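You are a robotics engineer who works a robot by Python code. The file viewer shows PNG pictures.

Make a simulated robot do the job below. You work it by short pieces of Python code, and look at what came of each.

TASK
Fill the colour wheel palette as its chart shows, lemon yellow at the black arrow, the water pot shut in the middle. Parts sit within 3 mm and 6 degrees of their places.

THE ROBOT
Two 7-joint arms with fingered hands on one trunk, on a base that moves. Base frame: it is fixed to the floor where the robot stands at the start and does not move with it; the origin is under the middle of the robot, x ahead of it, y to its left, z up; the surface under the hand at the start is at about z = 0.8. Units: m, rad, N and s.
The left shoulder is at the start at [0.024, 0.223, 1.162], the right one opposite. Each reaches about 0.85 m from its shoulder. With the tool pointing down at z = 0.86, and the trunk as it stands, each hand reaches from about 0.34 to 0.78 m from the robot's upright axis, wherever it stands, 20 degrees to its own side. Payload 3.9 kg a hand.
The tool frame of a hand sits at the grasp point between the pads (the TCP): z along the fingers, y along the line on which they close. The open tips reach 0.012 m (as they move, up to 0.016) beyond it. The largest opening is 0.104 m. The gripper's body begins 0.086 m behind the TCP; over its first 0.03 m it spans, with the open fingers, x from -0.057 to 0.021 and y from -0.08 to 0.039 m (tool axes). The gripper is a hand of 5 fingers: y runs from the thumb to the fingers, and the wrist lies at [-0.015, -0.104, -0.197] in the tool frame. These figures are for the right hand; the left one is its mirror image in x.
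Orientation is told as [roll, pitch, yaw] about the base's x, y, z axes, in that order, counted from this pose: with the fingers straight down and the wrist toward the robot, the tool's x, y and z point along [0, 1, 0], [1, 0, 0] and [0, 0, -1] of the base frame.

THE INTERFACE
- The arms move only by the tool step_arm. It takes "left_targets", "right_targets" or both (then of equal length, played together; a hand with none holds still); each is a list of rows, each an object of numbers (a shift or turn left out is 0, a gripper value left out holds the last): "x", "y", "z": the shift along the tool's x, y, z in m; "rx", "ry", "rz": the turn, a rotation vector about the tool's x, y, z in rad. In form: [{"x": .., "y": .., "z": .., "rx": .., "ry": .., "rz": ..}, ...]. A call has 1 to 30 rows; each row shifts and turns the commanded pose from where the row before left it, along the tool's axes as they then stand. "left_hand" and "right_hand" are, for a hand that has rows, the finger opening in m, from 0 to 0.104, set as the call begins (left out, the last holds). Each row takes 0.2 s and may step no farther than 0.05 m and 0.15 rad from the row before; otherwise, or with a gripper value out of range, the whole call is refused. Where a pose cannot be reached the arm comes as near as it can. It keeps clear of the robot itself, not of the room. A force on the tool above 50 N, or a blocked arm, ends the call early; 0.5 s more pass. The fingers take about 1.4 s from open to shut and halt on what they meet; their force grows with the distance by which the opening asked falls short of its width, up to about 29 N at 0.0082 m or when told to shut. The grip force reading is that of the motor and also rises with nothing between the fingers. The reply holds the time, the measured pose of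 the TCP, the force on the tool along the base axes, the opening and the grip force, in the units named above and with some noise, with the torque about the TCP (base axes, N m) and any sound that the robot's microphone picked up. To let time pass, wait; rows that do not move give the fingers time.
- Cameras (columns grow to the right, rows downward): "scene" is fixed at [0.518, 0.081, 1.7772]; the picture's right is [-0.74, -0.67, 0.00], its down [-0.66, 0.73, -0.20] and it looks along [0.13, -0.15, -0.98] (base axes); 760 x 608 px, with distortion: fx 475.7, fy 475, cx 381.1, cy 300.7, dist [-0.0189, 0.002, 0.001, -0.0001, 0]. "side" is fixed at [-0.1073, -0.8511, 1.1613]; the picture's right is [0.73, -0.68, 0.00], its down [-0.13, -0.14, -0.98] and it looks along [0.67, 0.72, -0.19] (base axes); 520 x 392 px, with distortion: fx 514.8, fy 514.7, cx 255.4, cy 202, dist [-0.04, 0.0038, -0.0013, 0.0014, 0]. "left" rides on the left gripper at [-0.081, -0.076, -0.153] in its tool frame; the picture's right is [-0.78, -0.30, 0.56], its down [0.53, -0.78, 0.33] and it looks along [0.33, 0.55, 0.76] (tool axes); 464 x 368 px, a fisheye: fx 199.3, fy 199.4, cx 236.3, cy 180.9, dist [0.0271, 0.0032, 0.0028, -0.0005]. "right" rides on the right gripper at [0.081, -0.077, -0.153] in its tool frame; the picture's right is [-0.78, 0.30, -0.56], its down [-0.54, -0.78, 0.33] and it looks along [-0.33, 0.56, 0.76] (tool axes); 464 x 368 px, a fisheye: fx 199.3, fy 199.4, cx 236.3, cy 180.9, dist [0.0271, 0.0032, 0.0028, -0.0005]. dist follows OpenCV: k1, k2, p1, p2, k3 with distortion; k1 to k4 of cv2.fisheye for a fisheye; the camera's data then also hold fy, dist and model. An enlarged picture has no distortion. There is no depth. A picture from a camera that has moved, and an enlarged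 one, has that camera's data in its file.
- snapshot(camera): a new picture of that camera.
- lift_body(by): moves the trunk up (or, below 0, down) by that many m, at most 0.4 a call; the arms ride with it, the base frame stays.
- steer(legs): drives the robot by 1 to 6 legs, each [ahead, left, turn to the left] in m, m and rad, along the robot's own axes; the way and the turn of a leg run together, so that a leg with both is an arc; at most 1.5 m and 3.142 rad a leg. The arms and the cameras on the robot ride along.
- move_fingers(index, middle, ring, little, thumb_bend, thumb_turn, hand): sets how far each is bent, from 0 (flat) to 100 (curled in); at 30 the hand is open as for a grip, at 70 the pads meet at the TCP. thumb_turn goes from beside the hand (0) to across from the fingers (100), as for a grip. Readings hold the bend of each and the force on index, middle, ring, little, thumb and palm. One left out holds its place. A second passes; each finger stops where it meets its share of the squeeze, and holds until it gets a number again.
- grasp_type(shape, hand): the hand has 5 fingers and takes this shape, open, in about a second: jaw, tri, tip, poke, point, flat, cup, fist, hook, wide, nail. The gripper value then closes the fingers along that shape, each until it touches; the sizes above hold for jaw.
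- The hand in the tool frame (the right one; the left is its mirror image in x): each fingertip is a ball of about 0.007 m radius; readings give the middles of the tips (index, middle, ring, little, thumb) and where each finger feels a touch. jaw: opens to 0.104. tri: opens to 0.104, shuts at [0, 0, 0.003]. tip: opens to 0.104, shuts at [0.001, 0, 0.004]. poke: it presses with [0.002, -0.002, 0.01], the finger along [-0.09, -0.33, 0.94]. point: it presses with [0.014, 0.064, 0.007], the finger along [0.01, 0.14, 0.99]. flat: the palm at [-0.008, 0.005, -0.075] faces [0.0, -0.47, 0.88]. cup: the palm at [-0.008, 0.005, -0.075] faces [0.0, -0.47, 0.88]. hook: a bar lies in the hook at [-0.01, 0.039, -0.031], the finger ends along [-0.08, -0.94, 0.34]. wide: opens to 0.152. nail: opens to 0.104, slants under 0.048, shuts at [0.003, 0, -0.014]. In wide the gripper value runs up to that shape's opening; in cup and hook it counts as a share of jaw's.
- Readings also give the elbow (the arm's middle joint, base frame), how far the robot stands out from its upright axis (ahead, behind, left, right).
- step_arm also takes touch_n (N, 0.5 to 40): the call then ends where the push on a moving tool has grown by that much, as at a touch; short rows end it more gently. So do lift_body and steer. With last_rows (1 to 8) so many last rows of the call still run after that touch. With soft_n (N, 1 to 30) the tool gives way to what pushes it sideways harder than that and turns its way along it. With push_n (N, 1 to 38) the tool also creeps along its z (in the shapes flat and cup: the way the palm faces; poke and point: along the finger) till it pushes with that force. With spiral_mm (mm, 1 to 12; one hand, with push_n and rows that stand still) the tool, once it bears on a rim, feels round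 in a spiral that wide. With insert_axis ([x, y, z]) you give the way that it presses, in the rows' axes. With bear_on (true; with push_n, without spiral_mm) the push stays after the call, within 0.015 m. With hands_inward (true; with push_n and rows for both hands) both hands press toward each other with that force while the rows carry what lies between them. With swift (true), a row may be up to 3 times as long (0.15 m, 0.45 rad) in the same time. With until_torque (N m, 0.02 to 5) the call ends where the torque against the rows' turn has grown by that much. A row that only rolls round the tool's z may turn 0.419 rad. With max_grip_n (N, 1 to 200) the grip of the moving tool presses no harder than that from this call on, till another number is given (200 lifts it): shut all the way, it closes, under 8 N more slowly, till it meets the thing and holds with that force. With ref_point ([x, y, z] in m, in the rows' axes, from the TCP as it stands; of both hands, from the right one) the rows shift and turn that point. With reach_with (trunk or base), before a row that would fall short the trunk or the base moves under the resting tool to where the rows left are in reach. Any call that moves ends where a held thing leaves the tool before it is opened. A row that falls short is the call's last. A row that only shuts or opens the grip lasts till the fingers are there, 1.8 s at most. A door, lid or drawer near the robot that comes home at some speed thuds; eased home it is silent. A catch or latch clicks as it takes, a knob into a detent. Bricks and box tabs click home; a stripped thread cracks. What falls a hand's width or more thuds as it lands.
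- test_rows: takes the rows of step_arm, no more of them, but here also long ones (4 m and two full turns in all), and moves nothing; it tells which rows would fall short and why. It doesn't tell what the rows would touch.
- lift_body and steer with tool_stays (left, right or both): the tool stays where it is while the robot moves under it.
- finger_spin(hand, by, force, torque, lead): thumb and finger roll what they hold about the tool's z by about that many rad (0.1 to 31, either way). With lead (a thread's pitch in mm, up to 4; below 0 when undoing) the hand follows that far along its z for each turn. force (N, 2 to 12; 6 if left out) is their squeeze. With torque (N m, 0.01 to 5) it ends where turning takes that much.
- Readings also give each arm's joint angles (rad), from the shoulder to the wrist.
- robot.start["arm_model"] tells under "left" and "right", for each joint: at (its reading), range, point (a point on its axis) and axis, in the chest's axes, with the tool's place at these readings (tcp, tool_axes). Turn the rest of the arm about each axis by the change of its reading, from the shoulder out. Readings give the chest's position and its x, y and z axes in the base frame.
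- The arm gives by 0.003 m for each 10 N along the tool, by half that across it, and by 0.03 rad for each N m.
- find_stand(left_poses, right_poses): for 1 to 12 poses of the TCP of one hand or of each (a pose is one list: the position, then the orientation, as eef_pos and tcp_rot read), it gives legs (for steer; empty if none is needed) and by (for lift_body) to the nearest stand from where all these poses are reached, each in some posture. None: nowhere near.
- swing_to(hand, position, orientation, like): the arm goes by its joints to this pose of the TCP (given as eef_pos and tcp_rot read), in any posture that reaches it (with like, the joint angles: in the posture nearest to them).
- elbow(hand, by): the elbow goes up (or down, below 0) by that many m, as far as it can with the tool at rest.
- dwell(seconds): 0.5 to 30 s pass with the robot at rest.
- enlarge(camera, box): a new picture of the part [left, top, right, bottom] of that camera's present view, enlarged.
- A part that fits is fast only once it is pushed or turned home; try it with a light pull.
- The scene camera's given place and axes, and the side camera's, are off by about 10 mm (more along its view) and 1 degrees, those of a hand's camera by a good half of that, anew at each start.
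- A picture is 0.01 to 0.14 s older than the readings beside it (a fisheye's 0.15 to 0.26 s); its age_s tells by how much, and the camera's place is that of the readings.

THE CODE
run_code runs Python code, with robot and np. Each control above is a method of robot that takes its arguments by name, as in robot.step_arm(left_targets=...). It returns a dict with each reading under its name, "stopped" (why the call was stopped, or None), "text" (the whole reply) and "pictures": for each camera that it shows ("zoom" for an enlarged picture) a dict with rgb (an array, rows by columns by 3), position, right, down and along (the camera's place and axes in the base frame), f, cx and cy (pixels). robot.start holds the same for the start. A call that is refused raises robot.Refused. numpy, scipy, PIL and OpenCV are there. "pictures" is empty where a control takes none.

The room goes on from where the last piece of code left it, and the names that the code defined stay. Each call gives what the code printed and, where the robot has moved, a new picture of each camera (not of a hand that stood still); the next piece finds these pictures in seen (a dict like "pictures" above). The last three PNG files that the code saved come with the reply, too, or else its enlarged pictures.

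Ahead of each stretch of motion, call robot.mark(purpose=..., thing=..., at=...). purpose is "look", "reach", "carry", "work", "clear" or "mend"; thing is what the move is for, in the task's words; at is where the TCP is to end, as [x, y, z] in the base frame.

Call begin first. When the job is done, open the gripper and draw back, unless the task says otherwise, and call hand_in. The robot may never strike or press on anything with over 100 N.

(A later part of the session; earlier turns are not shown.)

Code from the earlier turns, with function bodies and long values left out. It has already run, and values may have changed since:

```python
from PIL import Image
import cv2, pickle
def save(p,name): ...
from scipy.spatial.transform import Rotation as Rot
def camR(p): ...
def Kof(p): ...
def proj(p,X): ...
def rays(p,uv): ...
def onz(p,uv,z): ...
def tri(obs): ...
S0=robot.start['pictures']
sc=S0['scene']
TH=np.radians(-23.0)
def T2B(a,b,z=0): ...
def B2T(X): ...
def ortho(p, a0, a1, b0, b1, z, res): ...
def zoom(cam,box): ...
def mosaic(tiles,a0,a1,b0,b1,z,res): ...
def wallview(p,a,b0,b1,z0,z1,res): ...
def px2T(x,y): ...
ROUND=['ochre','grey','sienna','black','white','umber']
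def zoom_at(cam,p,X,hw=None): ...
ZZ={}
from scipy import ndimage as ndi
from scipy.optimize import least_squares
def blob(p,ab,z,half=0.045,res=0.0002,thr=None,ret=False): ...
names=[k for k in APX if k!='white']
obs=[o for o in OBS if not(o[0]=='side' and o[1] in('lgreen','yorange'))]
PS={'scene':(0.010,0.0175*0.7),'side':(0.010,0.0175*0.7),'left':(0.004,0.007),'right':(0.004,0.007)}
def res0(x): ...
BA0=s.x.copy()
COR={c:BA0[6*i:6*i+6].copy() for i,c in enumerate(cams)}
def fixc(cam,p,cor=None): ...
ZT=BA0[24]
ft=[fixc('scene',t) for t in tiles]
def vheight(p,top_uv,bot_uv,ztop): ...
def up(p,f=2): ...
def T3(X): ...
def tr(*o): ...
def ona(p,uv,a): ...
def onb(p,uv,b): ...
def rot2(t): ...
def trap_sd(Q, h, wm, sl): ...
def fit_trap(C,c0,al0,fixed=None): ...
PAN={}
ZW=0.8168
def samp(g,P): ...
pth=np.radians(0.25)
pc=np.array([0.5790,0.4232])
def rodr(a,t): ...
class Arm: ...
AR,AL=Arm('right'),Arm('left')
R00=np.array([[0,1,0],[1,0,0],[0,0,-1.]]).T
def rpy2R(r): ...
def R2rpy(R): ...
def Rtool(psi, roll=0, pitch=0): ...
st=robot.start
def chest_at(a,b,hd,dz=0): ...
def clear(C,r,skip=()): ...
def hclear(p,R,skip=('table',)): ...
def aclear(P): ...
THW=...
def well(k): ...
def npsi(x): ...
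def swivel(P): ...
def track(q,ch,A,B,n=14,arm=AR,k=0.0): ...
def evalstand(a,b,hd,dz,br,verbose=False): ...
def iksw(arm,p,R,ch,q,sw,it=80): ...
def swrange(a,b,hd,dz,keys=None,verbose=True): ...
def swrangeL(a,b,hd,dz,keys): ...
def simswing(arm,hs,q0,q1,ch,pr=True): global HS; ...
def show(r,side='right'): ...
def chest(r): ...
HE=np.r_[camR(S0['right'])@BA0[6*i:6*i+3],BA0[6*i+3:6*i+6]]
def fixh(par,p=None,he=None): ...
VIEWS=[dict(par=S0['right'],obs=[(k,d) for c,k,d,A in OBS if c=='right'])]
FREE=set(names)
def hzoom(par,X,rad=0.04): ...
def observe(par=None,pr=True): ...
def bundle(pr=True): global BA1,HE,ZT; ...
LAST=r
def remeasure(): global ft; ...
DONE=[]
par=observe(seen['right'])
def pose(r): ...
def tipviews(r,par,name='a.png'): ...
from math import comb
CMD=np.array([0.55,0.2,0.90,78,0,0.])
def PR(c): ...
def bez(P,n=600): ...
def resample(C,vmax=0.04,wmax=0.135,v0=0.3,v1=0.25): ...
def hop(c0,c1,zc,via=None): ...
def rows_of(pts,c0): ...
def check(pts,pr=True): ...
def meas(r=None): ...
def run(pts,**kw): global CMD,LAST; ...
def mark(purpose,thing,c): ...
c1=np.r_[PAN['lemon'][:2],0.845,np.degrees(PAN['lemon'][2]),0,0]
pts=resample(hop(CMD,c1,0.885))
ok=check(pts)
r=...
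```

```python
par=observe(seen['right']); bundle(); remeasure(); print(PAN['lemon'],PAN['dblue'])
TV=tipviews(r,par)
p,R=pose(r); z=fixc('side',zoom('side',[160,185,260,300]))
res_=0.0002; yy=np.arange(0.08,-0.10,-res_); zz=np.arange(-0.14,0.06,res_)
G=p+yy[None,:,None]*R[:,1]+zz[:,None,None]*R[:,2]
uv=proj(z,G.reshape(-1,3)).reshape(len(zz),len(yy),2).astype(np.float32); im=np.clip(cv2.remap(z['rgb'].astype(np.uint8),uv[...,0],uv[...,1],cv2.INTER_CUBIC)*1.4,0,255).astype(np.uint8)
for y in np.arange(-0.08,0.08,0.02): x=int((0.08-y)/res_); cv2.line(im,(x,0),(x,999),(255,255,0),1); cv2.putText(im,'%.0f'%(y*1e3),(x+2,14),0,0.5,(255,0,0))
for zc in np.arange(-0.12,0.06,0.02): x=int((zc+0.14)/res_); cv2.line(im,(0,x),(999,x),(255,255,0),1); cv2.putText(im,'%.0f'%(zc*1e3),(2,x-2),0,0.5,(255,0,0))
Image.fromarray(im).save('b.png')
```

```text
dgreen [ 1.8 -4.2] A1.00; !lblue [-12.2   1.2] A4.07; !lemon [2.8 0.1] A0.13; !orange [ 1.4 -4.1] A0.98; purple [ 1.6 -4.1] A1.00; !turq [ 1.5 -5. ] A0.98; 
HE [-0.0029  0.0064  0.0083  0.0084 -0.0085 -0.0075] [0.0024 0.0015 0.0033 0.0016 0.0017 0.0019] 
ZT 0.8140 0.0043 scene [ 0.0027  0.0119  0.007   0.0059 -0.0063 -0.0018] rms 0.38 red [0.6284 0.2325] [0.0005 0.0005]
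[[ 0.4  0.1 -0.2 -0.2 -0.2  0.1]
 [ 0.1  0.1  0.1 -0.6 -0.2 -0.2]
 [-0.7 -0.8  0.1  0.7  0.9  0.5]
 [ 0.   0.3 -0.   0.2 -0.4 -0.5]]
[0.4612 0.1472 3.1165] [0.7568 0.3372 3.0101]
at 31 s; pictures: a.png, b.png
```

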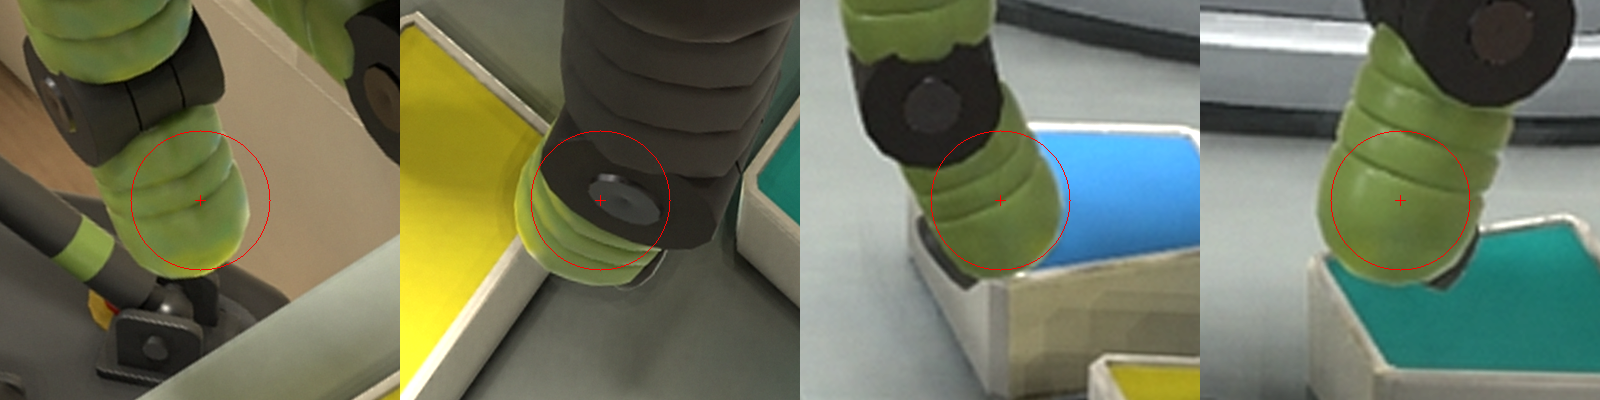

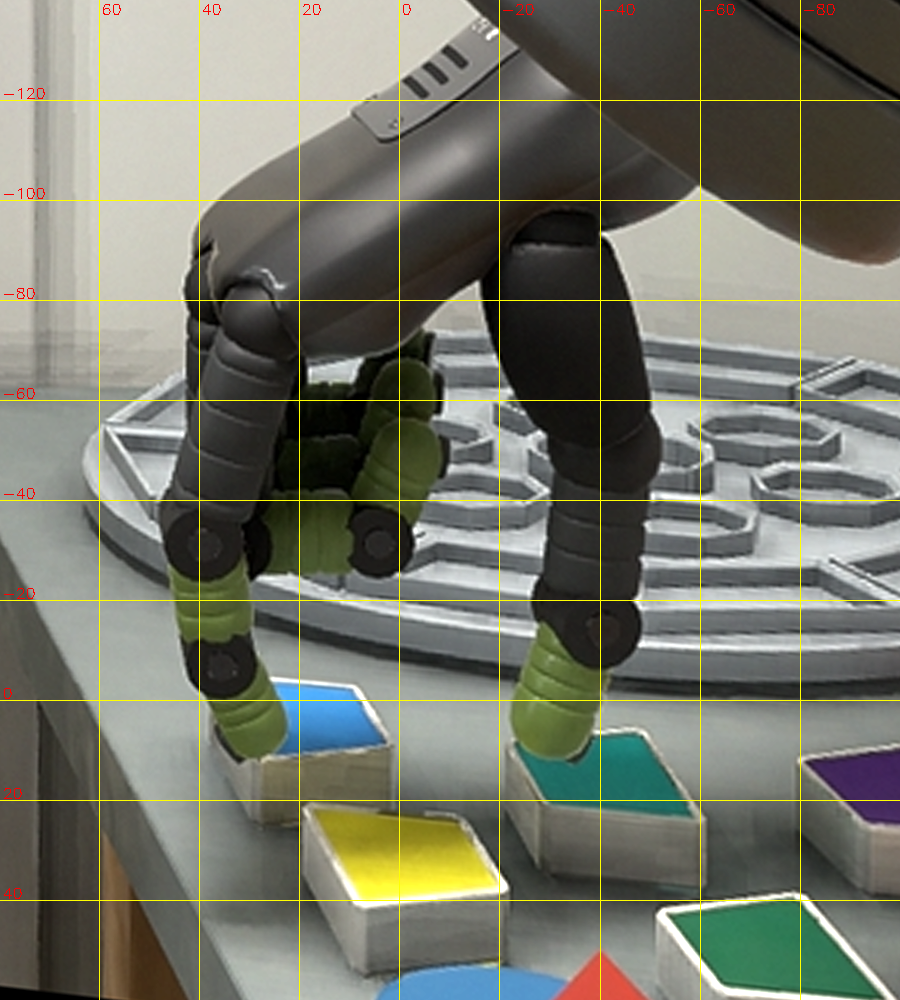

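```python
HSR=[(0,0.029,0.004,0.0075),(0.002,0.036,-0.007,0.008),(0.005,0.039,-0.032,0.0085),(0,-0.030,0.003,0.0085),(0,-0.04,-0.015,0.009),(0,-0.04,-0.048,0.012),(0,-0.035,-0.075,0.016)]
for x,y,z_ in((-0.011,0.032,-0.033),(-0.028,0.029,-0.038),(-0.045,0.024,-0.046)): HSR+=[(x,y,z_,0.009),(x,0.003,z_,0.009)]
for x,y in((0.008,0.028),(-0.012,0.028),(-0.03,0.025),(-0.046,0.02)): HSR+=[(x,y,-0.08,0.013),(x*0.85,0.0,-0.098,0.018),(x*0.8,-0.028,-0.115,0.02)]
HSR+=[(-0.015,-0.055,-0.135,0.033),(-0.015,-0.075,-0.16,0.04),(-0.015,-0.104,-0.197,0.052),(0.086,-0.085,-0.164,0.026),(0.05,-0.085,-0.164,0.015)]
HS=HSR=np.array(HSR)
GH=0.011   # fingertip middles above the pan's bottom
def line(c0,c1,v=0.012):
    c0=np.array(c0,float);c1=np.array(c1,float); return resample(bez([c0,c1],200),vmax=v,wmax=0.06,v0=0.6,v1=0.35)
def close(n=6):
    return run([CMD],right_hand=0.0,max_grip_n=n)
ZTAB=ZT-0.0145
c1=np.r_[PAN['lemon'][:2],ZTAB+GH+0.0045,np.degrees(PAN['lemon'][2]),0,0]
mark('reach','lemon yellow pan',c1)
r=run(line(CMD,c1)); FREE.discard('lemon')
if not r['stopped']:
    r=close(6); print(r['text'].split('right_eef_pos')[1])
    par=robot.snapshot(camera='right')['pictures']['right']
    Image.fromarray(up(hzoom(par,pose(r)[0],0.05))).save('a.png'); Image.fromarray(up(zoom('side',[160,245,246,310]))).save('b.png')
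```

```text
t 32.4 None err mm [-0.5  0.5  0.7] deg [0.22 0.29 0.17] F [-0.2, 0.3, -0.5] w 0.0428 ff [0.0, 0.0, 0.0, 0.0, 0.1, 0.1] sw 70 ["right joints allow a turn about the tool's z of: [3.142, -2.443]"]
t 34.0 None err mm [-0.6  0.5  0.8] deg [0.22 0.29 0.17] F [0.8, 0.2, -0.6] w 0.0269 ff [5.8, 0.0, 0.0, 0.0, 5.8, 0.0] sw 70 ["right joints allow a turn about the tool's z of: [3.142, -2.443]"]
: [0.4817, -0.044, 0.8158]
right_tcp_rot: [-0.005, -0.003, 2.719]
right_ft_force: [0.8, 0.2, -0.6]
right_mean force: [-0.03, 0.03, 0.21]
right_torque: [0.0, 0.01, -0.03]
right_grip_width: 0.0269
right_gripper_force: 6.4
right_shape: tip
right_bend: [58.0, 97.0, 99.0, 100.0, 61.0, 100.0]
right_finger forces: [5.8, 0.0, 0.0, 0.0, 5.8, 0.0]
right_fingertips: [[-0.0004, 0.0212, 0.0041], [-0.0096, -0.0044, -0.0525], [-0.0252, -0.0063, -0.0608], [-0.0368, -0.0082, -0.0673], [0.0001, -0.0204, 0.0024]]
right_touch: [[-0.0005, 0.0167, 0.0039], -, -, -, [0.0007, -0.0153, 0.0031]]
right_joint angles: [0.208, 0.942, -0.569, 1.857, 1.506, -1.693, -1.881]
right_elbow: [0.3686, -0.2831, 1.0495]
right joints allow a turn about the tool's z of: [3.142, -2.443]
trunk travel left (down, up): [-0.358, 0.033]
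robot x, y, heading: [0.1821, 0.1597, 0.262]
stands out: [0.39, 0.329, 0.424, 0.563]
chest position: [0.1493, 0.1562, 1.2436]
chest axes: [[0.9656, 0.2599, -0.0033], [-0.2599, 0.9656, 0.0008], [0.0034, 0.0001, 1.0]]
at 34 s; pictures: scene, right, side, a.png, b.png
```

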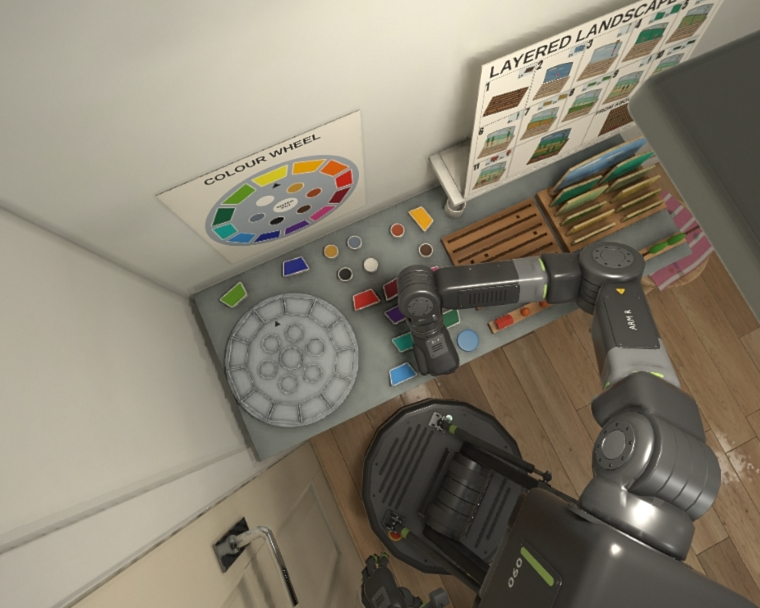

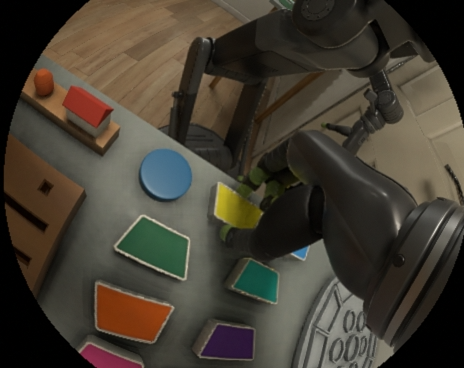

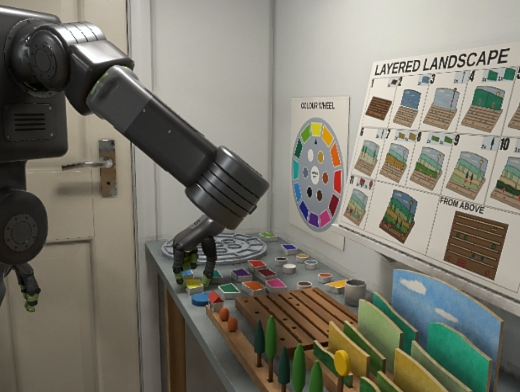

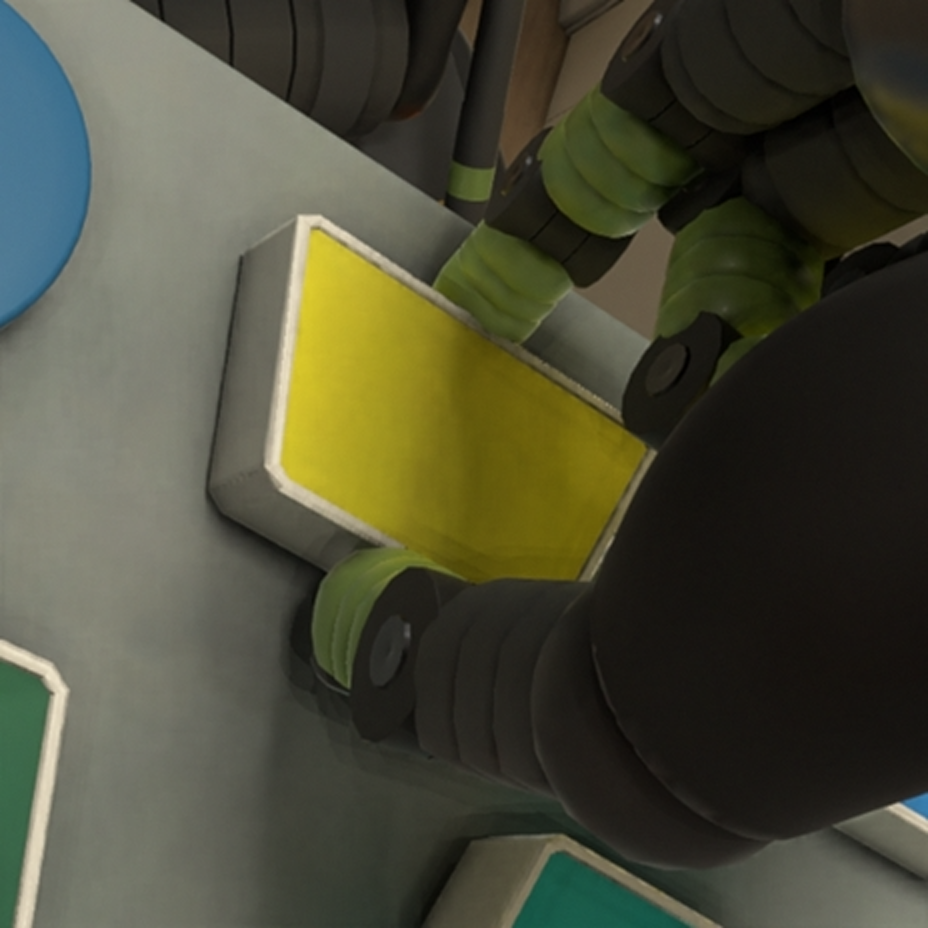

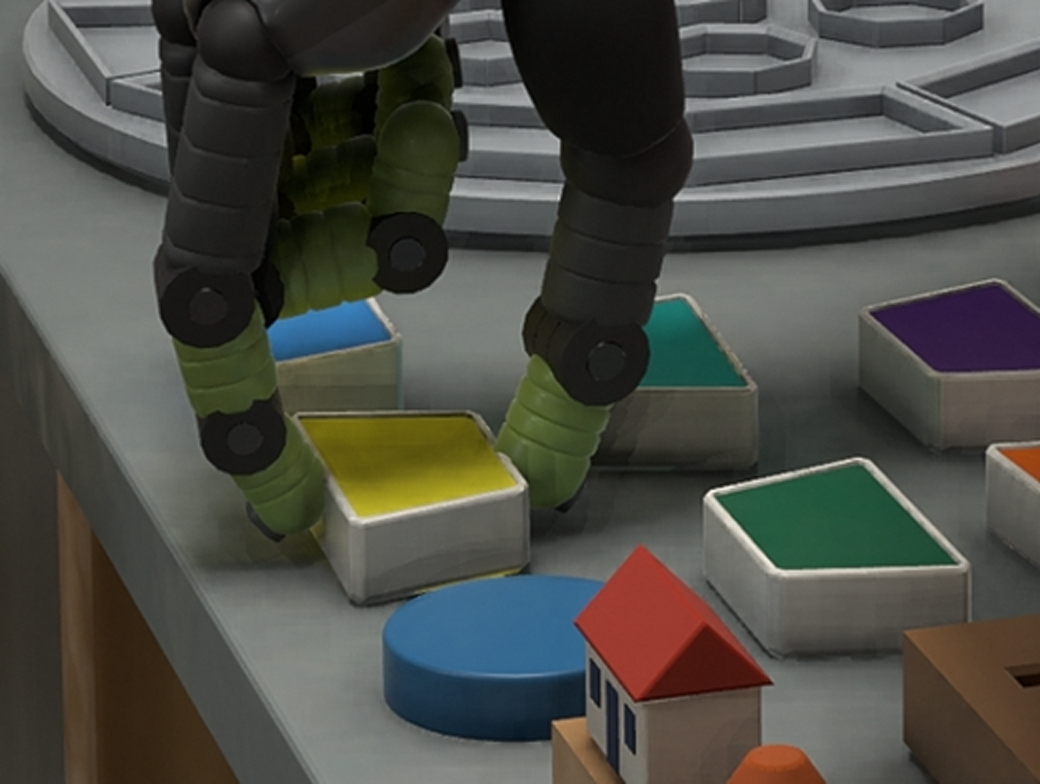

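```python
old=fixc('scene',sc,BA0[:6]); PALPX=proj(old,[T2B(0.5790,0.4232,0.8168),T2B(*(np.array([0.5790,0.4232])+0.11*np.array([np.cos(np.radians(.25)),np.sin(np.radians(.25))])),0.8168)])
def palette():
    global pc,pth,ZW,ZP,ZTAB
    ZTAB=ZT-0.0145; ZW=ZT+0.0021; ZP=ZW-0.005
    A=B2T(onz(fixc('scene',sc),PALPX,ZW)); pc=A[0]; pth=np.arctan2(*(A[1]-A[0])[::-1])
palette(); print(pc,np.degrees(pth),ZP)
T15=np.tan(np.radians(15))
def trap_pts(h,wm): return np.array([[h,wm+h*T15],[-h,wm-h*T15],[-h,-wm+h*T15],[h,-wm-h*T15]])
def outline(kind,grow=0,n=14):
    # points and outward normals of the paint's edge, in the pan's frame (x toward the wide side)
    if kind=='w':
        V=trap_pts(0.01425+grow,0.02295+grow/np.cos(np.radians(15))); P=[];N=[]
        for i in range(4):
            A,B=V[i],V[(i+1)%4]; t=np.linspace(0.1,0.9,n)[:,None]; d=(B-A)/np.linalg.norm(B-A); P.append(A+(B-A)*t); N.append(np.tile([d[1],-d[0]],(n,1)))
        return np.vstack(P),np.vstack(N)
    t=np.linspace(0,2*np.pi,4*n,endpoint=False); N=np.c_[np.cos(t),np.sin(t)]; return N*(0.01328+grow),N
def sampimg(img,uv):
    sh=uv.shape[:-1]; u=uv.reshape(1,-1,2).astype(np.float32)
    return cv2.remap(img,u[...,0],u[...,1],cv2.INTER_LINEAR,borderMode=cv2.BORDER_CONSTANT).reshape(sh+img.shape[2:])
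def to3(P,z=0): return np.concatenate([P,np.full(P.shape[:-1]+(1,),z)],-1)
def panframe(a,b,al,z): return T2B(a,b,z),Rot.from_euler('z',TH+al).as_matrix()
def fitpan(z,t0,R0,kind,free6=False,white=False,rng=0.003):
    img=cv2.GaussianBlur(z['rgb'].astype(np.float32),(0,0),0.6); x=np.zeros(6)
    def fr(x): return t0+R0@x[:3],R0@Rot.from_rotvec(x[3:]).as_matrix()
    P,N=outline(kind,0.0016 if white else 0)
    sig=np.array([5e-3,5e-3,7e-4,0.05,0.05,0.2]) if free6 else np.array([5e-3,5e-3,1e-6,1e-5,1e-5,0.2])
    if kind!='w': sig[5]=1e-5
    for it,rg in enumerate([rng,0.0012,0.0008]):
        t,R=fr(x); s=np.arange(-rg-0.0008,rg+0.0008,0.00005); Q=P[:,None]+N[:,None]*s[None,:,None]
        uv=proj(z,to3(Q).reshape(-1,3)@R.T+t).reshape(Q.shape); I=sampimg(img,uv)
        C=sampimg(img,proj(z,to3(P*0.6)@R.T+t)); ch=lambda I:I/(np.linalg.norm(I,axis=-1,keepdims=True)+1e-3)
        c0=np.median(ch(C),0); m=I.min(-1); g=ndi.gaussian_filter1d(m,3,axis=1,order=1)*20*(-1 if white else 1)
        k=12; sc_=g.copy(); sc_[:,:16]=0; sc_[:,-16:]=0
        if not white:
            ins=np.roll(np.linalg.norm(ch(I)-c0,axis=-1),k,1); outw=np.roll(I.min(-1)/(I.max(-1)+1e-3),-k,1)
            sc_[(ins>0.2)|(outw<0.62)]=0
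        j=sc_.argmax(1); v=sc_[np.arange(len(j)),j]; ok=v>max(8,0.3*np.percentile(v,80))
        U=uv[np.arange(len(j)),j][ok]; D=rays(z,U); Pk,Nk=P[ok],N[ok]
        def res(x):
            t,R=fr(x); o=R.T@(z['position']-t); d=D@R; H=o-d*(o[2]/d[:,2])[:,None]
            e=((H[:,:2]-Pk)*Nk).sum(1) if kind=='w' else np.linalg.norm(H[:,:2],axis=1)-np.linalg.norm(Pk,axis=1)
            return np.r_[e/(1e-4 if it else 4e-4),x/sig]
        so=least_squares(res,x,loss='cauchy',x_scale=sig); x=so.x
    e=so.fun[:-6]; return fr(x)+(dict(n=int((abs(e)<2).sum()),rms=round(float(np.sqrt(np.mean(e[abs(e)<3]**2))*0.1),3),x=np.round(np.r_[x[:3]*1e3,np.degrees(x[3:])],2).tolist()),U)
def draw(im,z,X,col,f=2,closed=True):
    uv=(proj(z,X)+0.5)*f-0.5; cv2.polylines(im,[np.round(uv*16).astype(np.int32)],closed,col,1,cv2.LINE_AA,4)
def shape(kind,grow=0):
    if kind=='w': return trap_pts(0.01425+grow,0.02295+grow/np.cos(np.radians(15)))
    return outline('r',grow)[0]
def drawpan(im,z,t,R,kind,col=(255,0,255)):
    draw(im,z,to3(shape(kind))@R.T+t,col); draw(im,z,to3(shape(kind,0.0016),-0.0145)@R.T+t,(0,255,255))
z=hzoom(par,pose(r)[0],0.05); t,Rp,info,U=fitpan(z,*panframe(*PAN['lemon'],ZT),'w'); print(info)
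print(fitpan(z,*panframe(*PAN['lemon'],ZT),'w',True)[2])
p,R=pose(r); GR=(R.T@(t-p),R.T@Rp); print(GR[0])
im=up(z); drawpan(im,z,t,Rp,'w')
for u in U: cv2.circle(im,tuple(np.round((u+.5)*2-.5).astype(int)),2,(0,0,255),-1)
Image.fromarray(im).save('a.png')
def target(k,h,c):
    # TCP pose that puts the held pan's bottom h above the floor of its well; c gives psi, roll and pitch to start from
    w=well(k); c=np.array(c,float); R=Rtool(*c[3:]); 
    if k in THW:
        xa=B2T((R@GR[1])[:,0]); c[3]+=(np.degrees(w[2]-np.arctan2(xa[1],xa[0]))+180)%360-180; R=Rtool(*c[3:])
    c[:3]=T3(T2B(w[0],w[1],ZP+h+0.0145)-R@GR[0]); return c
c1=target('lemon',0.011,[0,0,0,0,0,0]); print(c1)
pts=resample(hop(CMD,c1,0.87)); ok=check(pts)
```

```text
[0.581  0.4188] -0.1785299035827006 0.8111154161686237
{'n': 24, 'rms': 0.07, 'x': [1.12, -0.25, 0.0, -0.0, -0.0, 0.25]}
{'n': 39, 'rms': 0.074, 'x': [-0.34, 0.48, 2.19, -0.28, -0.4, 0.18]}
[0.0002 0.0005 0.0018]
[ 0.6883  0.4182  0.8384 -0.2025  0.      0.    ]
n 27 hand 0.052 left28 arm 0.047 house jm 0.30 j6 err 0.0000 sw 20 [ 0.62  0.11 -0.41  1.26 -0.22 -1.44  1.  ] ['every row is in reach']
at 34 s; pictures: scene, side, a.png
```

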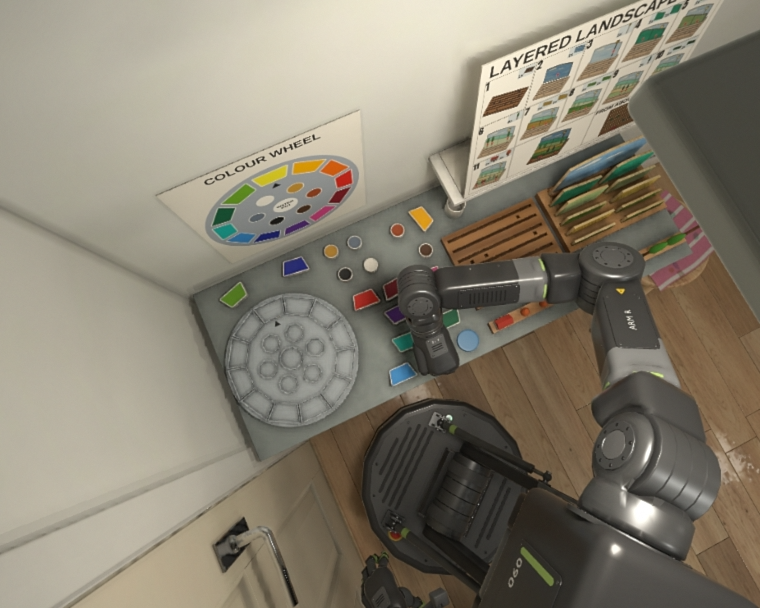

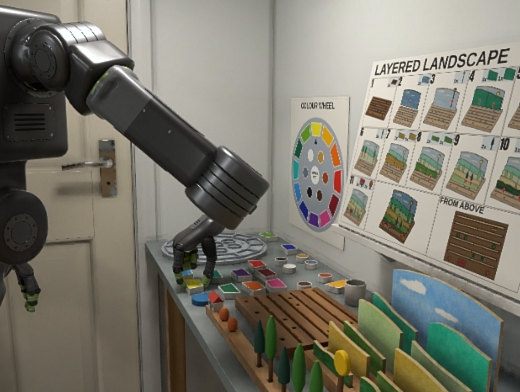

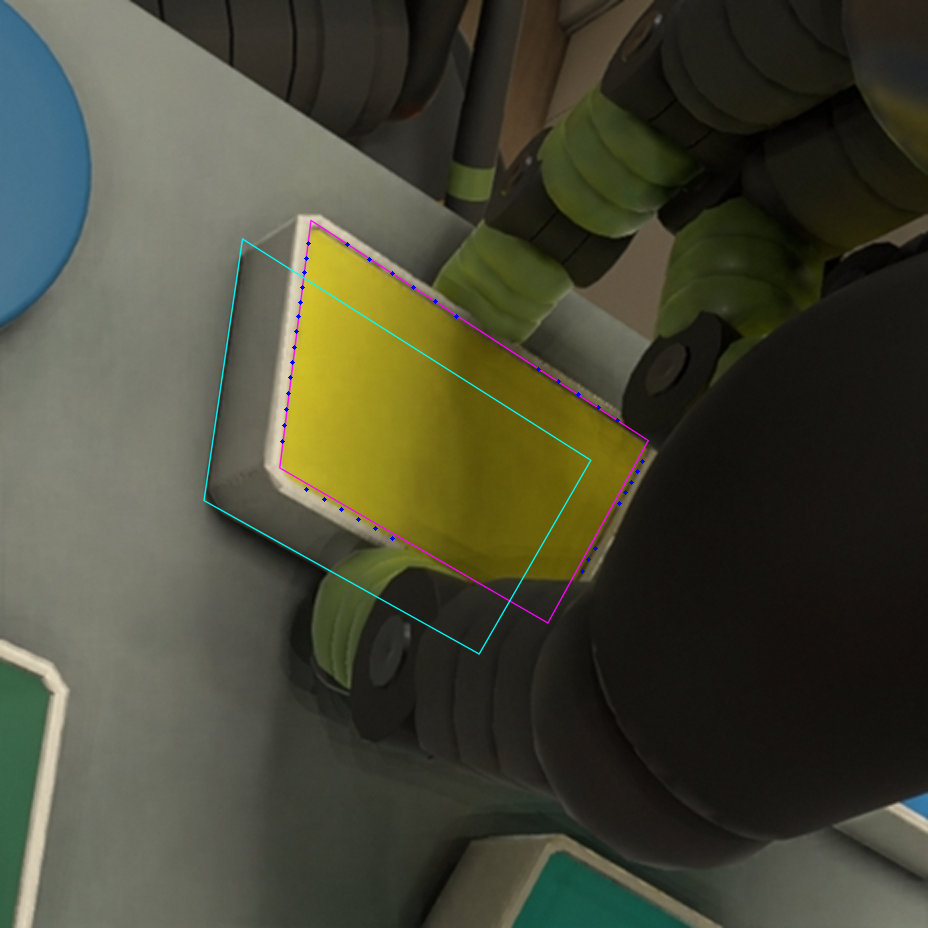

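```python
def sizefit(z,k):
    t,Rp,info,U=fitpan(z,*panframe(*PAN[k],ZT),'w',True); C=B2T(onz(z,U,ZT)); x,e=fit_trap(C,PAN[k][:2],PAN[k][2]); return np.round((x[:2]-PAN[k][:2])*1e3,2),round(np.degrees(x[2]-PAN[k][2]),2),x[3:]*1e3,round(e,2),len(U)
for k in['dgreen','orange','turq','purple']:
    print(k,sizefit(hzoom(par,T2B(*PAN[k][:2],ZT),0.04),k),'scene',sizefit(fixc('scene',ZZ['scene',k]),k)[2])
print(sizefit(z,'lemon'))
observe(par); bundle(); remeasure(); palette()
```

```text
dgreen (array([0.7 , 0.06]), np.float64(-0.08), array([14.4413, 23.1372]), np.float64(0.05), 56) scene [14.3798 23.0447]
orange (array([ 0.98, -0.04]), np.float64(-0.06), array([14.5134, 23.1526]), np.float64(0.06), 56) scene [14.4283 23.113 ]
turq (array([0.68, 0.45]), np.float64(-0.04), array([14.3465, 22.8528]), np.float64(0.09), 56) scene [14.3436 23.0048]
purple (array([1.16, 0.74]), np.float64(-0.25), array([14.5229, 23.2655]), np.float64(0.07), 55) scene [14.3756 23.0122]
(array([-0.83,  0.75]), np.float64(0.26), array([14.5182, 23.3722]), np.float64(0.08), 41)
dgreen [0.8 0. ] A1.01; !lblue [ -8.3 -13.4] A3.23; !orange [ 1.1 -0.3] A1.00; purple [1.1 0.8] A1.02; !turq [ 0.  -2.3] A0.89; 
HE [-0.0027  0.0064  0.0086  0.0083 -0.0082 -0.0074] [0.0024 0.0015 0.0032 0.0017 0.0017 0.002 ] 
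ZT 0.8143 0.0043 scene [ 0.0031  0.0116  0.0066  0.0062 -0.0063 -0.0015] rms 0.41 red [0.6285 0.2325] [0.0005 0.0004]
[[ 0.5  0.1 -0.2 -0.3 -0.2  0.1]
 [ 0.1  0.   0.1 -0.4 -0.2 -0. ]
 [-0.7 -1.   0.4  0.6  0.7  0.6]
 [ 0.3  0.   0.2  0.6 -0.2 -0.3]
 [-0.3  0.2 -0.7 -0.3 -0.1 -0.5]]
at 34 s; pictures: 189_zoom.png, 190_zoom.png, 191_zoom.png
```

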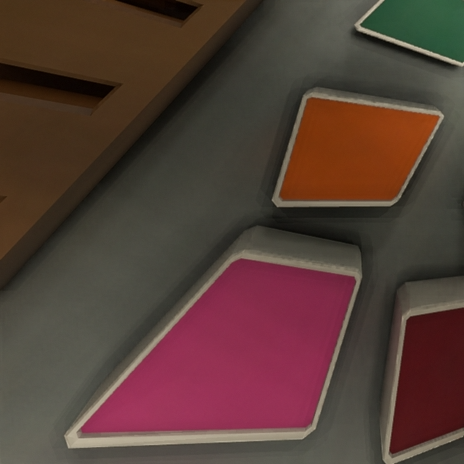

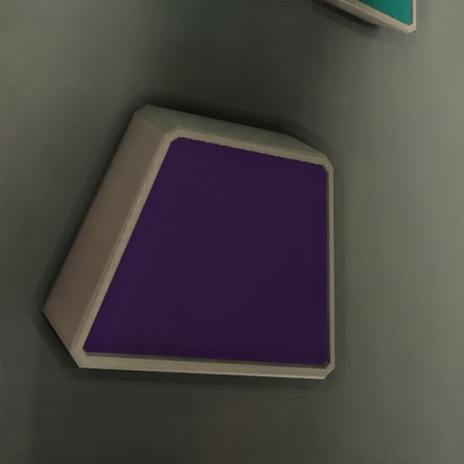

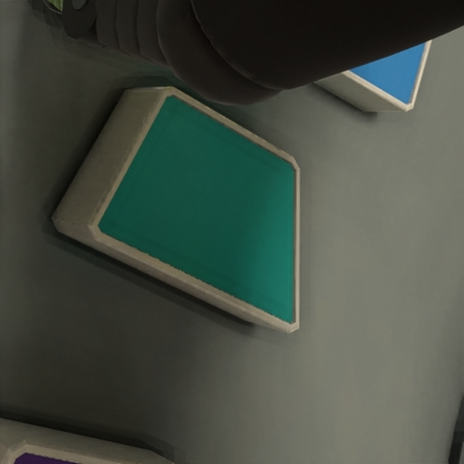

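```python
def outline(kind,grow=0,n=14):
    if kind=='w':
        V=shape('w',grow); P=[];N=[]
        for i in range(4):
            A,B=V[i],V[(i+1)%4]; t=np.linspace(0.1,0.9,n)[:,None]; d=(B-A)/np.linalg.norm(B-A); P.append(A+(B-A)*t); N.append(np.tile([d[1],-d[0]],(n,1)))
        return np.vstack(P),np.vstack(N)
    t=np.linspace(0,2*np.pi,4*n,endpoint=False); N=np.c_[np.cos(t),np.sin(t)]; return N*(0.0135+grow),N
def shape(kind,grow=0):
    if kind=='w': return trap_pts(0.01445+grow,0.02315+grow/np.cos(np.radians(15)))
    return outline('r',grow)[0]
z=hzoom(par,pose(r)[0],0.05); t,Rp,info,U=fitpan(z,*panframe(*PAN['lemon'],ZT),'w'); print(info,fitpan(z,*panframe(*PAN['lemon'],ZT),'w',True)[2])
p,R=pose(r); GR=(R.T@(t-p),R.T@Rp); print(GR[0])
c1=target('lemon',0.011,[0,0,0,0,0,0]); print(c1)
pts=resample(hop(CMD,c1,0.87)); ok=check(pts)
def drawwell(im,z,k,col=(255,255,0),pcv=None):
    w=well(k); t,R=panframe(w[0],w[1],w[2],ZW)
    if k in THW:
        draw(im,z,to3(trap_pts(0.0188,0.0277))@R.T+t,col); draw(im,z,to3(trap_pts(0.01655,0.0253),-0.005)@R.T+t,(255,128,0))
    else:
        draw(im,z,to3(outline('r',0.0055)[0])@R.T+t,col)
if ok[2] and min(ok[:2])>0.01:
    mark('carry','lemon yellow pan',c1); r=run(pts); show(r); print(r['right_touch'])
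    par=robot.snapshot(camera='right')['pictures']['right']; p,R=pose(r); z=hzoom(par,p,0.065)
    t,Rp,info,U=fitpan(z,p+R@GR[0],R@GR[1],'w',True); print(info)
    im=up(z); Image.fromarray(np.clip(im*1.3,0,255).astype(np.uint8)).save('b.png'); drawpan(im,z,t,Rp,'w')
    for k in['lemon','lgreen','yorange']: drawwell(im,z,k)
    Image.fromarray(im).save('a.png')
```

```text
{'n': 32, 'rms': 0.116, 'x': [0.74, -0.52, 0.0, -0.0, -0.0, -0.05]} {'n': 40, 'rms': 0.072, 'x': [0.69, -0.47, 0.28, -0.46, -0.11, 0.08]}
[-0.      0.0001  0.0015]
[0.6888 0.4183 0.8384 0.1145 0.     0.    ]
n 27 hand 0.053 left28 arm 0.047 house jm 0.30 j6 err 0.0000 sw 20 [ 0.62  0.12 -0.41  1.26 -0.21 -1.44  0.99] ['every row is in reach']
t 40.5 None err mm [-0.3 -0.5  0.2] deg [0.25 0.06 0.17] F [0.1, 0.3, 0.1] w 0.0268 ff [5.9, 0.1, 0.1, 0.0, 5.9, 0.1] sw 27 ["right joints allow a turn about the tool's z of: [1.047, -2.094]"]
t 40.5 stopped None T [0.6885 0.4178 0.8386] rpy [-0.001, -0.003, -0.395] F [0.1, 0.3, 0.1] w 0.0268 gf 6.3
  q [0.635, 0.18, -0.503, 1.281, -0.134, -1.454, 1.058] E [0.4387 0.1411 0.9955]
[[-0.0005, 0.0166, 0.0037], None, None, None, [0.0007, -0.0149, 0.0032]]
{'n': 40, 'rms': 0.07, 'x': [-1.31, -1.37, 1.19, -0.11, 0.06, -0.12]}
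at 40 s; pictures: scene, right, side, b.png, a.png
```

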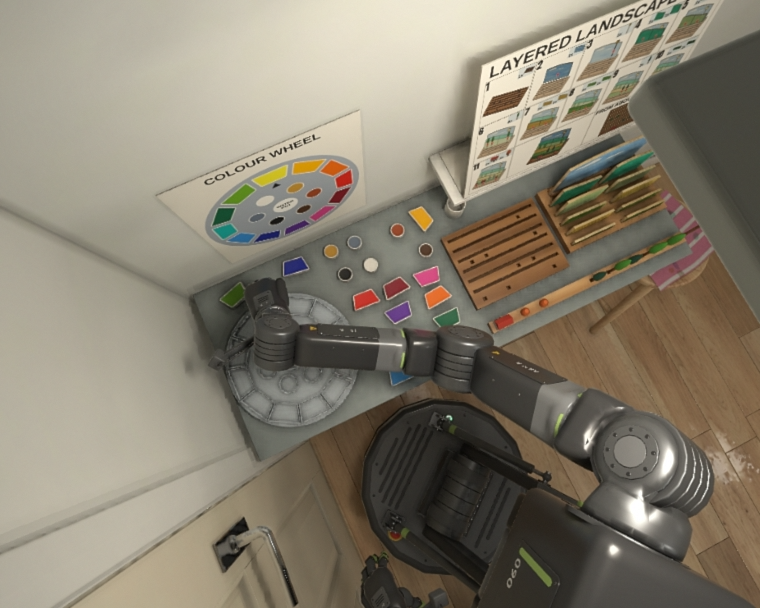

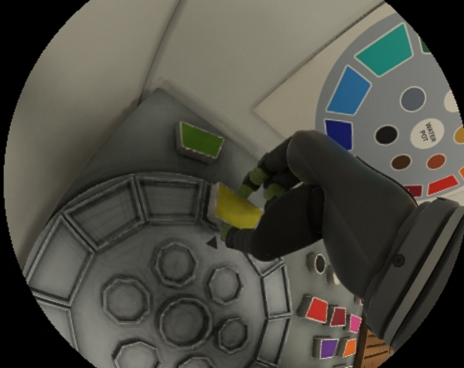

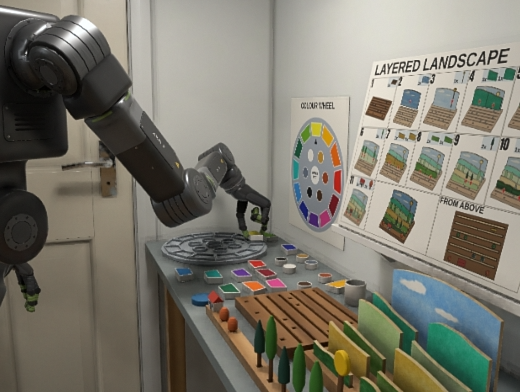

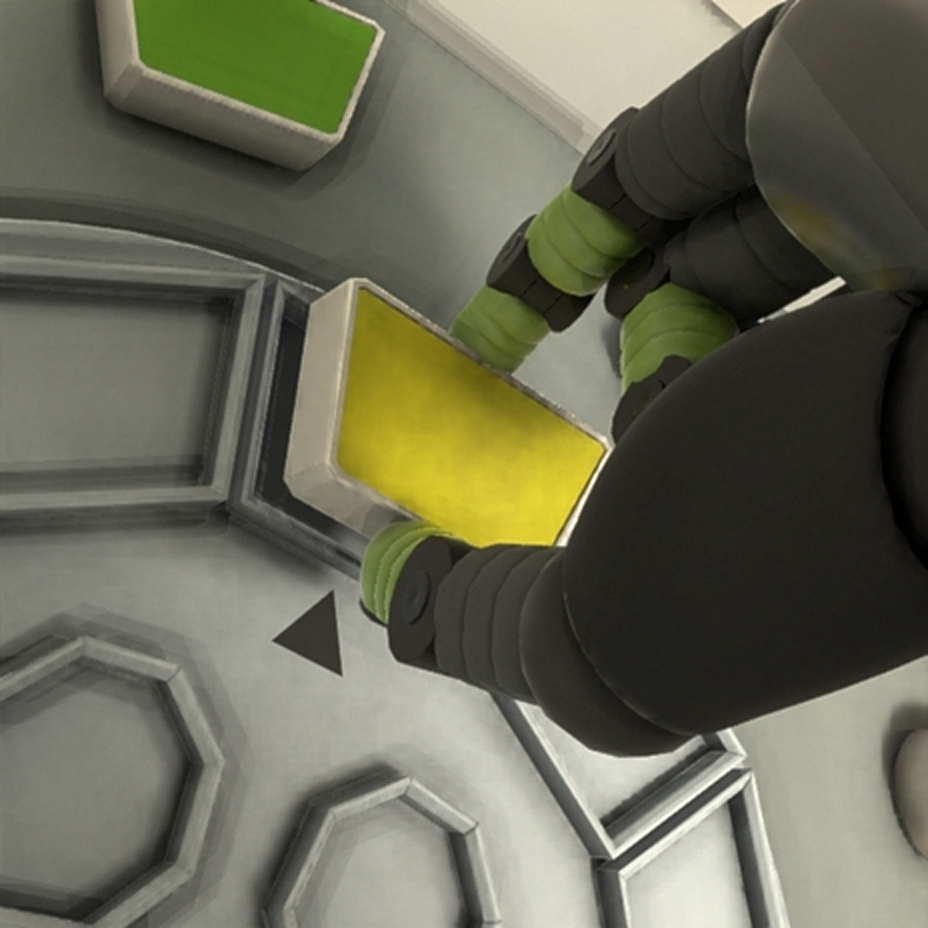

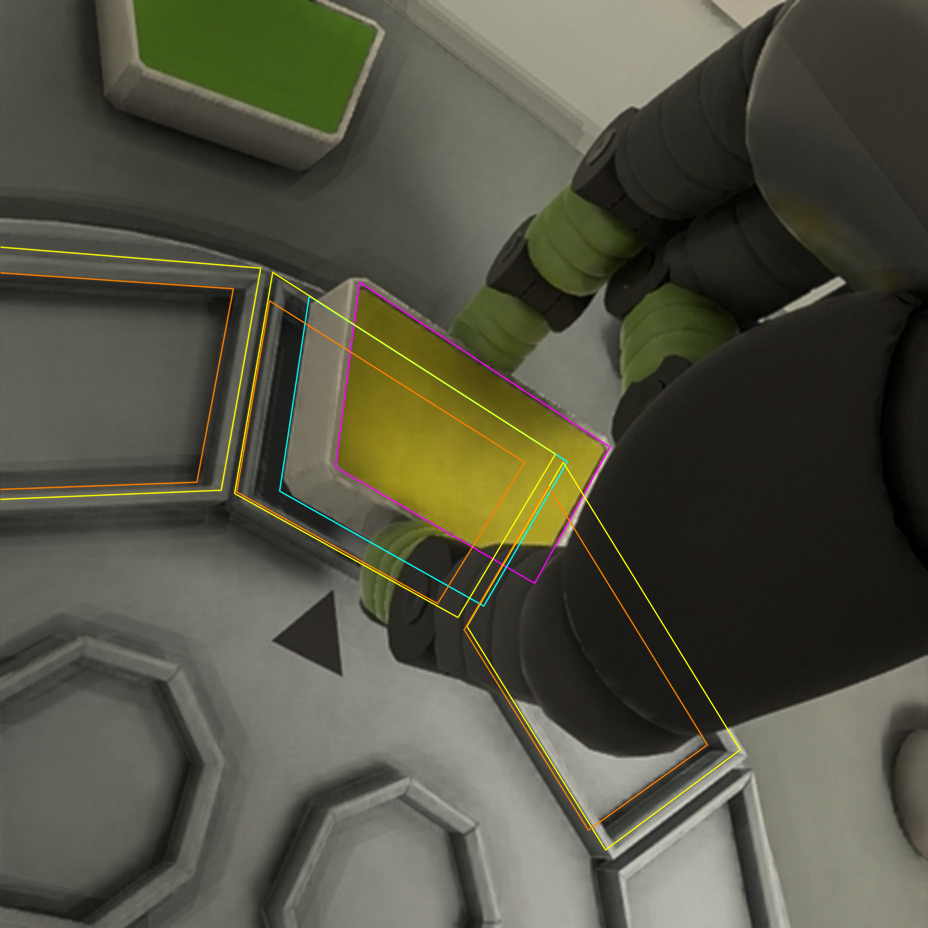

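```python
def mount(par,r):
    p,R=pose(r); return R.T@(par['position']-p),(camR(par)@R)
for pa,rr in[(S0['right'],st),(par,r),(seen['right'],r)]:
    m=mount(pa,rr); print(m[0]*1e3,m[1].ravel())
print(par['position'],seen['right']['position'],par['age_s'])
print(r['right_eef_pos'],AR.fk(r['right_joint angles'],chest(r))[0])
par2=robot.snapshot(camera='right')['pictures']['right']; z=hzoom(par2,p,0.065)
t,Rp,info,U=fitpan(z,p+R@GR[0],R@GR[1],'w',True); print(info)
observe(par2); bundle()
```

```text
[  81.7229  -77.1818 -152.8   ] [-0.7754  0.2983 -0.5565 -0.5365 -0.7761  0.3314 -0.3331  0.5556  0.7618]
[  80.4147  -77.3332 -153.7132] [-0.7766  0.2976 -0.5553 -0.5343 -0.7781  0.3302 -0.3338  0.5531  0.7633]
[  80.4147  -77.3332 -153.7132] [-0.7766  0.2976 -0.5553 -0.5343 -0.7781  0.3302 -0.3338  0.5531  0.7633]
[0.7562 0.2199 0.992 ] [0.7562 0.2199 0.992 ] 0.227
[0.797, 0.1156, 0.8386] [0.7971 0.115  0.8403]
{'n': 41, 'rms': 0.069, 'x': [-1.38, -1.34, 1.26, -0.03, -0.01, -0.03]}
black [-1.4 -1.3] A0.98; !dblue [-11.4 -13. ] A3.54; dred [-1.5 -1.2] A0.98; !grey [ 6.8 -9.4] A13.37; lgreen [-1.1 -1.5] A1.00; !ochre [ 1.8 27.7] A8.40; pink [-1.5 -0.9] A0.95; purple [-1.4 -1.4] A0.99; red [-1.4 -1.1] A0.99; !umber [35.9 17.3] A9.85; !yorange [11.9  8.7] A5.19; 
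HE [-0.0028  0.0061  0.0084  0.0079 -0.008  -0.0059] [0.0024 0.0014 0.0032 0.0015 0.0012 0.0016] 
ZT 0.8149 0.0042 scene [ 0.0025  0.0122  0.0057  0.0053 -0.0067 -0.0002] rms 0.43 red [0.6281 0.2322] [0.0003 0.0003]
[[ 0.5 -0.1 -0.2 -0.3 -0.5  0. ]
 [-0.1 -0.1 -0.2  0.2  0.1 -0. ]
 [-0.7 -1.5  0.5  0.7  0.9  0.3]
 [ 0.2  0.1  0.3  0.6 -0.3 -0.3]
 [-0.3  0.3 -0.6 -0.3 -0.1 -0.6]
 [ 0.4  0.3  0.1 -0.9  0.   0.5]]
at 40 s; pictures: 209_zoom.png, 210_zoom.png, 211_zoom.png
```

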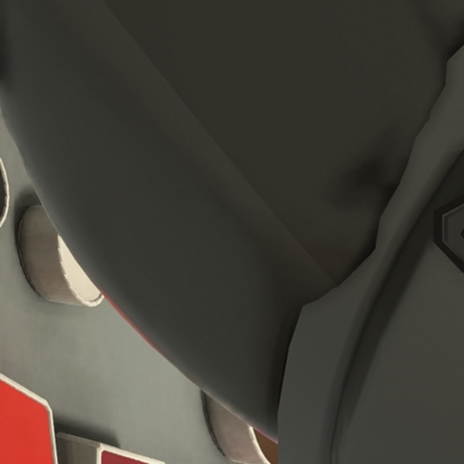

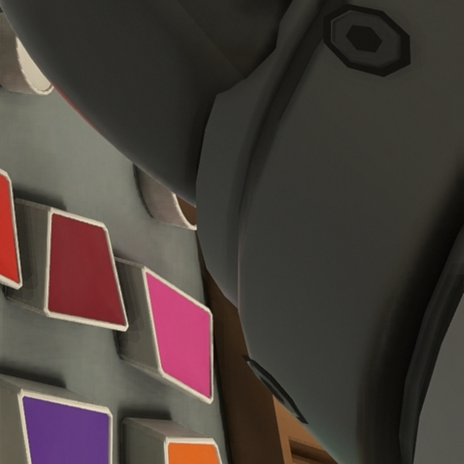

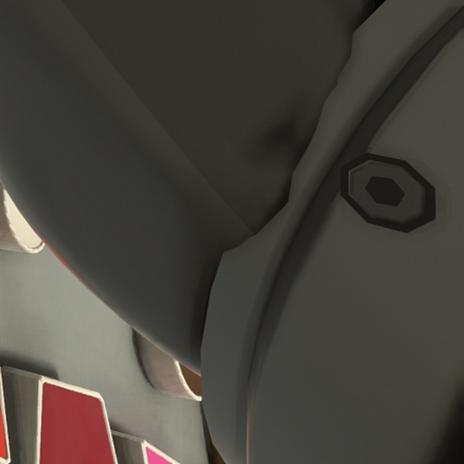

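```python
VS={2:(0.002,0.003)}; VDEF=(0.00015,0.0003)
def bundle(pr=True):
    global HE,ZT,BA1
    fo=[o for o in obs if o[0]!='right']; fc=['scene','left','side']; nv=len(VIEWS); n=len(names)
    Rs={c:camR(S0[c]) for c in fc}; Rv=[camR(v['par']) for v in VIEWS]
    def res(x):
        C=x[:18].reshape(3,6); he=x[18:24]; z=x[24]; P=np.c_[x[25:25+2*n].reshape(-1,2),np.full(n,z)]; V=x[25+2*n:].reshape(-1,6); r=[]
        for i,cam in enumerate(fc):
            R=Rot.from_rotvec(C[i,3:]).as_matrix()@Rs[cam]; oo=[o for o in fo if o[0]==cam]
            v=(P[[names.index(o[1]) for o in oo]]-S0[cam]['position']-C[i,:3])@R.T; v/=np.linalg.norm(v,axis=1)[:,None]
            r+=[((v-np.array([o[2] for o in oo]))/{'scene':0.7e-4,'side':2e-4}.get(cam,4e-4)).ravel(),C[i,:3]/PS[cam][0],C[i,3:]/PS[cam][1]]
        for j,vw in enumerate(VIEWS):
            R=Rot.from_rotvec(he[3:]+V[j,3:]).as_matrix()@Rv[j]; sp,sr=VS.get(j,VDEF)
            v=(P[[names.index(o[0]) for o in vw['obs']]]-vw['par']['position']-Rv[j].T@he[:3]-V[j,:3])@R.T; v/=np.linalg.norm(v,axis=1)[:,None]
            r+=[((v-np.array([o[1] for o in vw['obs']]))/4e-4).ravel(),V[j,:3]/sp,V[j,3:]/sr]
        r+=[he[:3]/0.005,he[3:]/0.008,[(z-0.8142)/0.001]]
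        return np.concatenate(r)
    x0=np.r_[COR['scene'],COR['left'],COR['side'],HE,ZT,BA1[25:25+2*n],np.zeros(6*nv)]
    s=least_squares(res,x0,loss='soft_l1',x_scale=1e-3,max_nfev=40); sd=np.sqrt(np.diag(np.linalg.inv(s.jac.T@s.jac))); BA1=s.x
    for i,c in enumerate(fc): COR[c]=s.x[6*i:6*i+6].copy()
    HE=s.x[18:24].copy(); ZT=s.x[24]
    if pr: print('HE',HE,sd[18:24],'\nZT %.4f %.4f'%(ZT,sd[24]),'scene',COR['scene'],'rms %.2f'%np.std(s.fun),'red',B2T(s.x[25+2*names.index('red'):][:2]),sd[25+2*names.index('red'):][:2]); print(np.round(s.x[25+2*n:].reshape(-1,6)*1e3,2))
bundle(); remeasure(); palette()
z=hzoom(par2,p,0.065); t,Rp,info,U=fitpan(z,p+R@GR[0],R@GR[1],'w',True); print(info, T3(t), well('lemon'))
im=np.clip(up(z)*1.3,0,255).astype(np.uint8); drawpan(im,z,t,Rp,'w')
for k in['lemon','lgreen','yorange','orange','white','ochre']: drawwell(im,z,k)
Image.fromarray(im).save('a.png')
```

```text
HE [-0.0031  0.006   0.0093  0.009  -0.0079 -0.0061] [0.0006 0.0004 0.0008 0.0009 0.0007 0.0007] 
ZT 0.8142 0.0010 scene [ 0.0041  0.0129  0.0051  0.0059 -0.0087 -0.0009] rms 0.47 red [0.6279 0.232 ] [0.0002 0.0001]
[[ 0.05 -0.05  0.06 -0.16 -0.11 -0.03]
 [-0.26 -0.06 -0.13  0.57  0.12 -0.03]
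 [-1.03 -1.69  0.78  0.84  1.9  -0.25]
 [ 0.25 -0.01  0.16  0.17 -0.04  0.  ]
 [-0.41  0.06 -0.39 -0.12  0.   -0.09]
 [ 0.15  0.07  0.06 -0.19 -0.    0.15]]
{'n': 41, 'rms': 0.058, 'x': [-0.75, -1.18, 0.4, -0.25, -0.05, -0.08]} [0.6878 0.4166 0.8375] [ 0.6883  0.4175 -0.0028]
at 40 s; pictures: a.png
```

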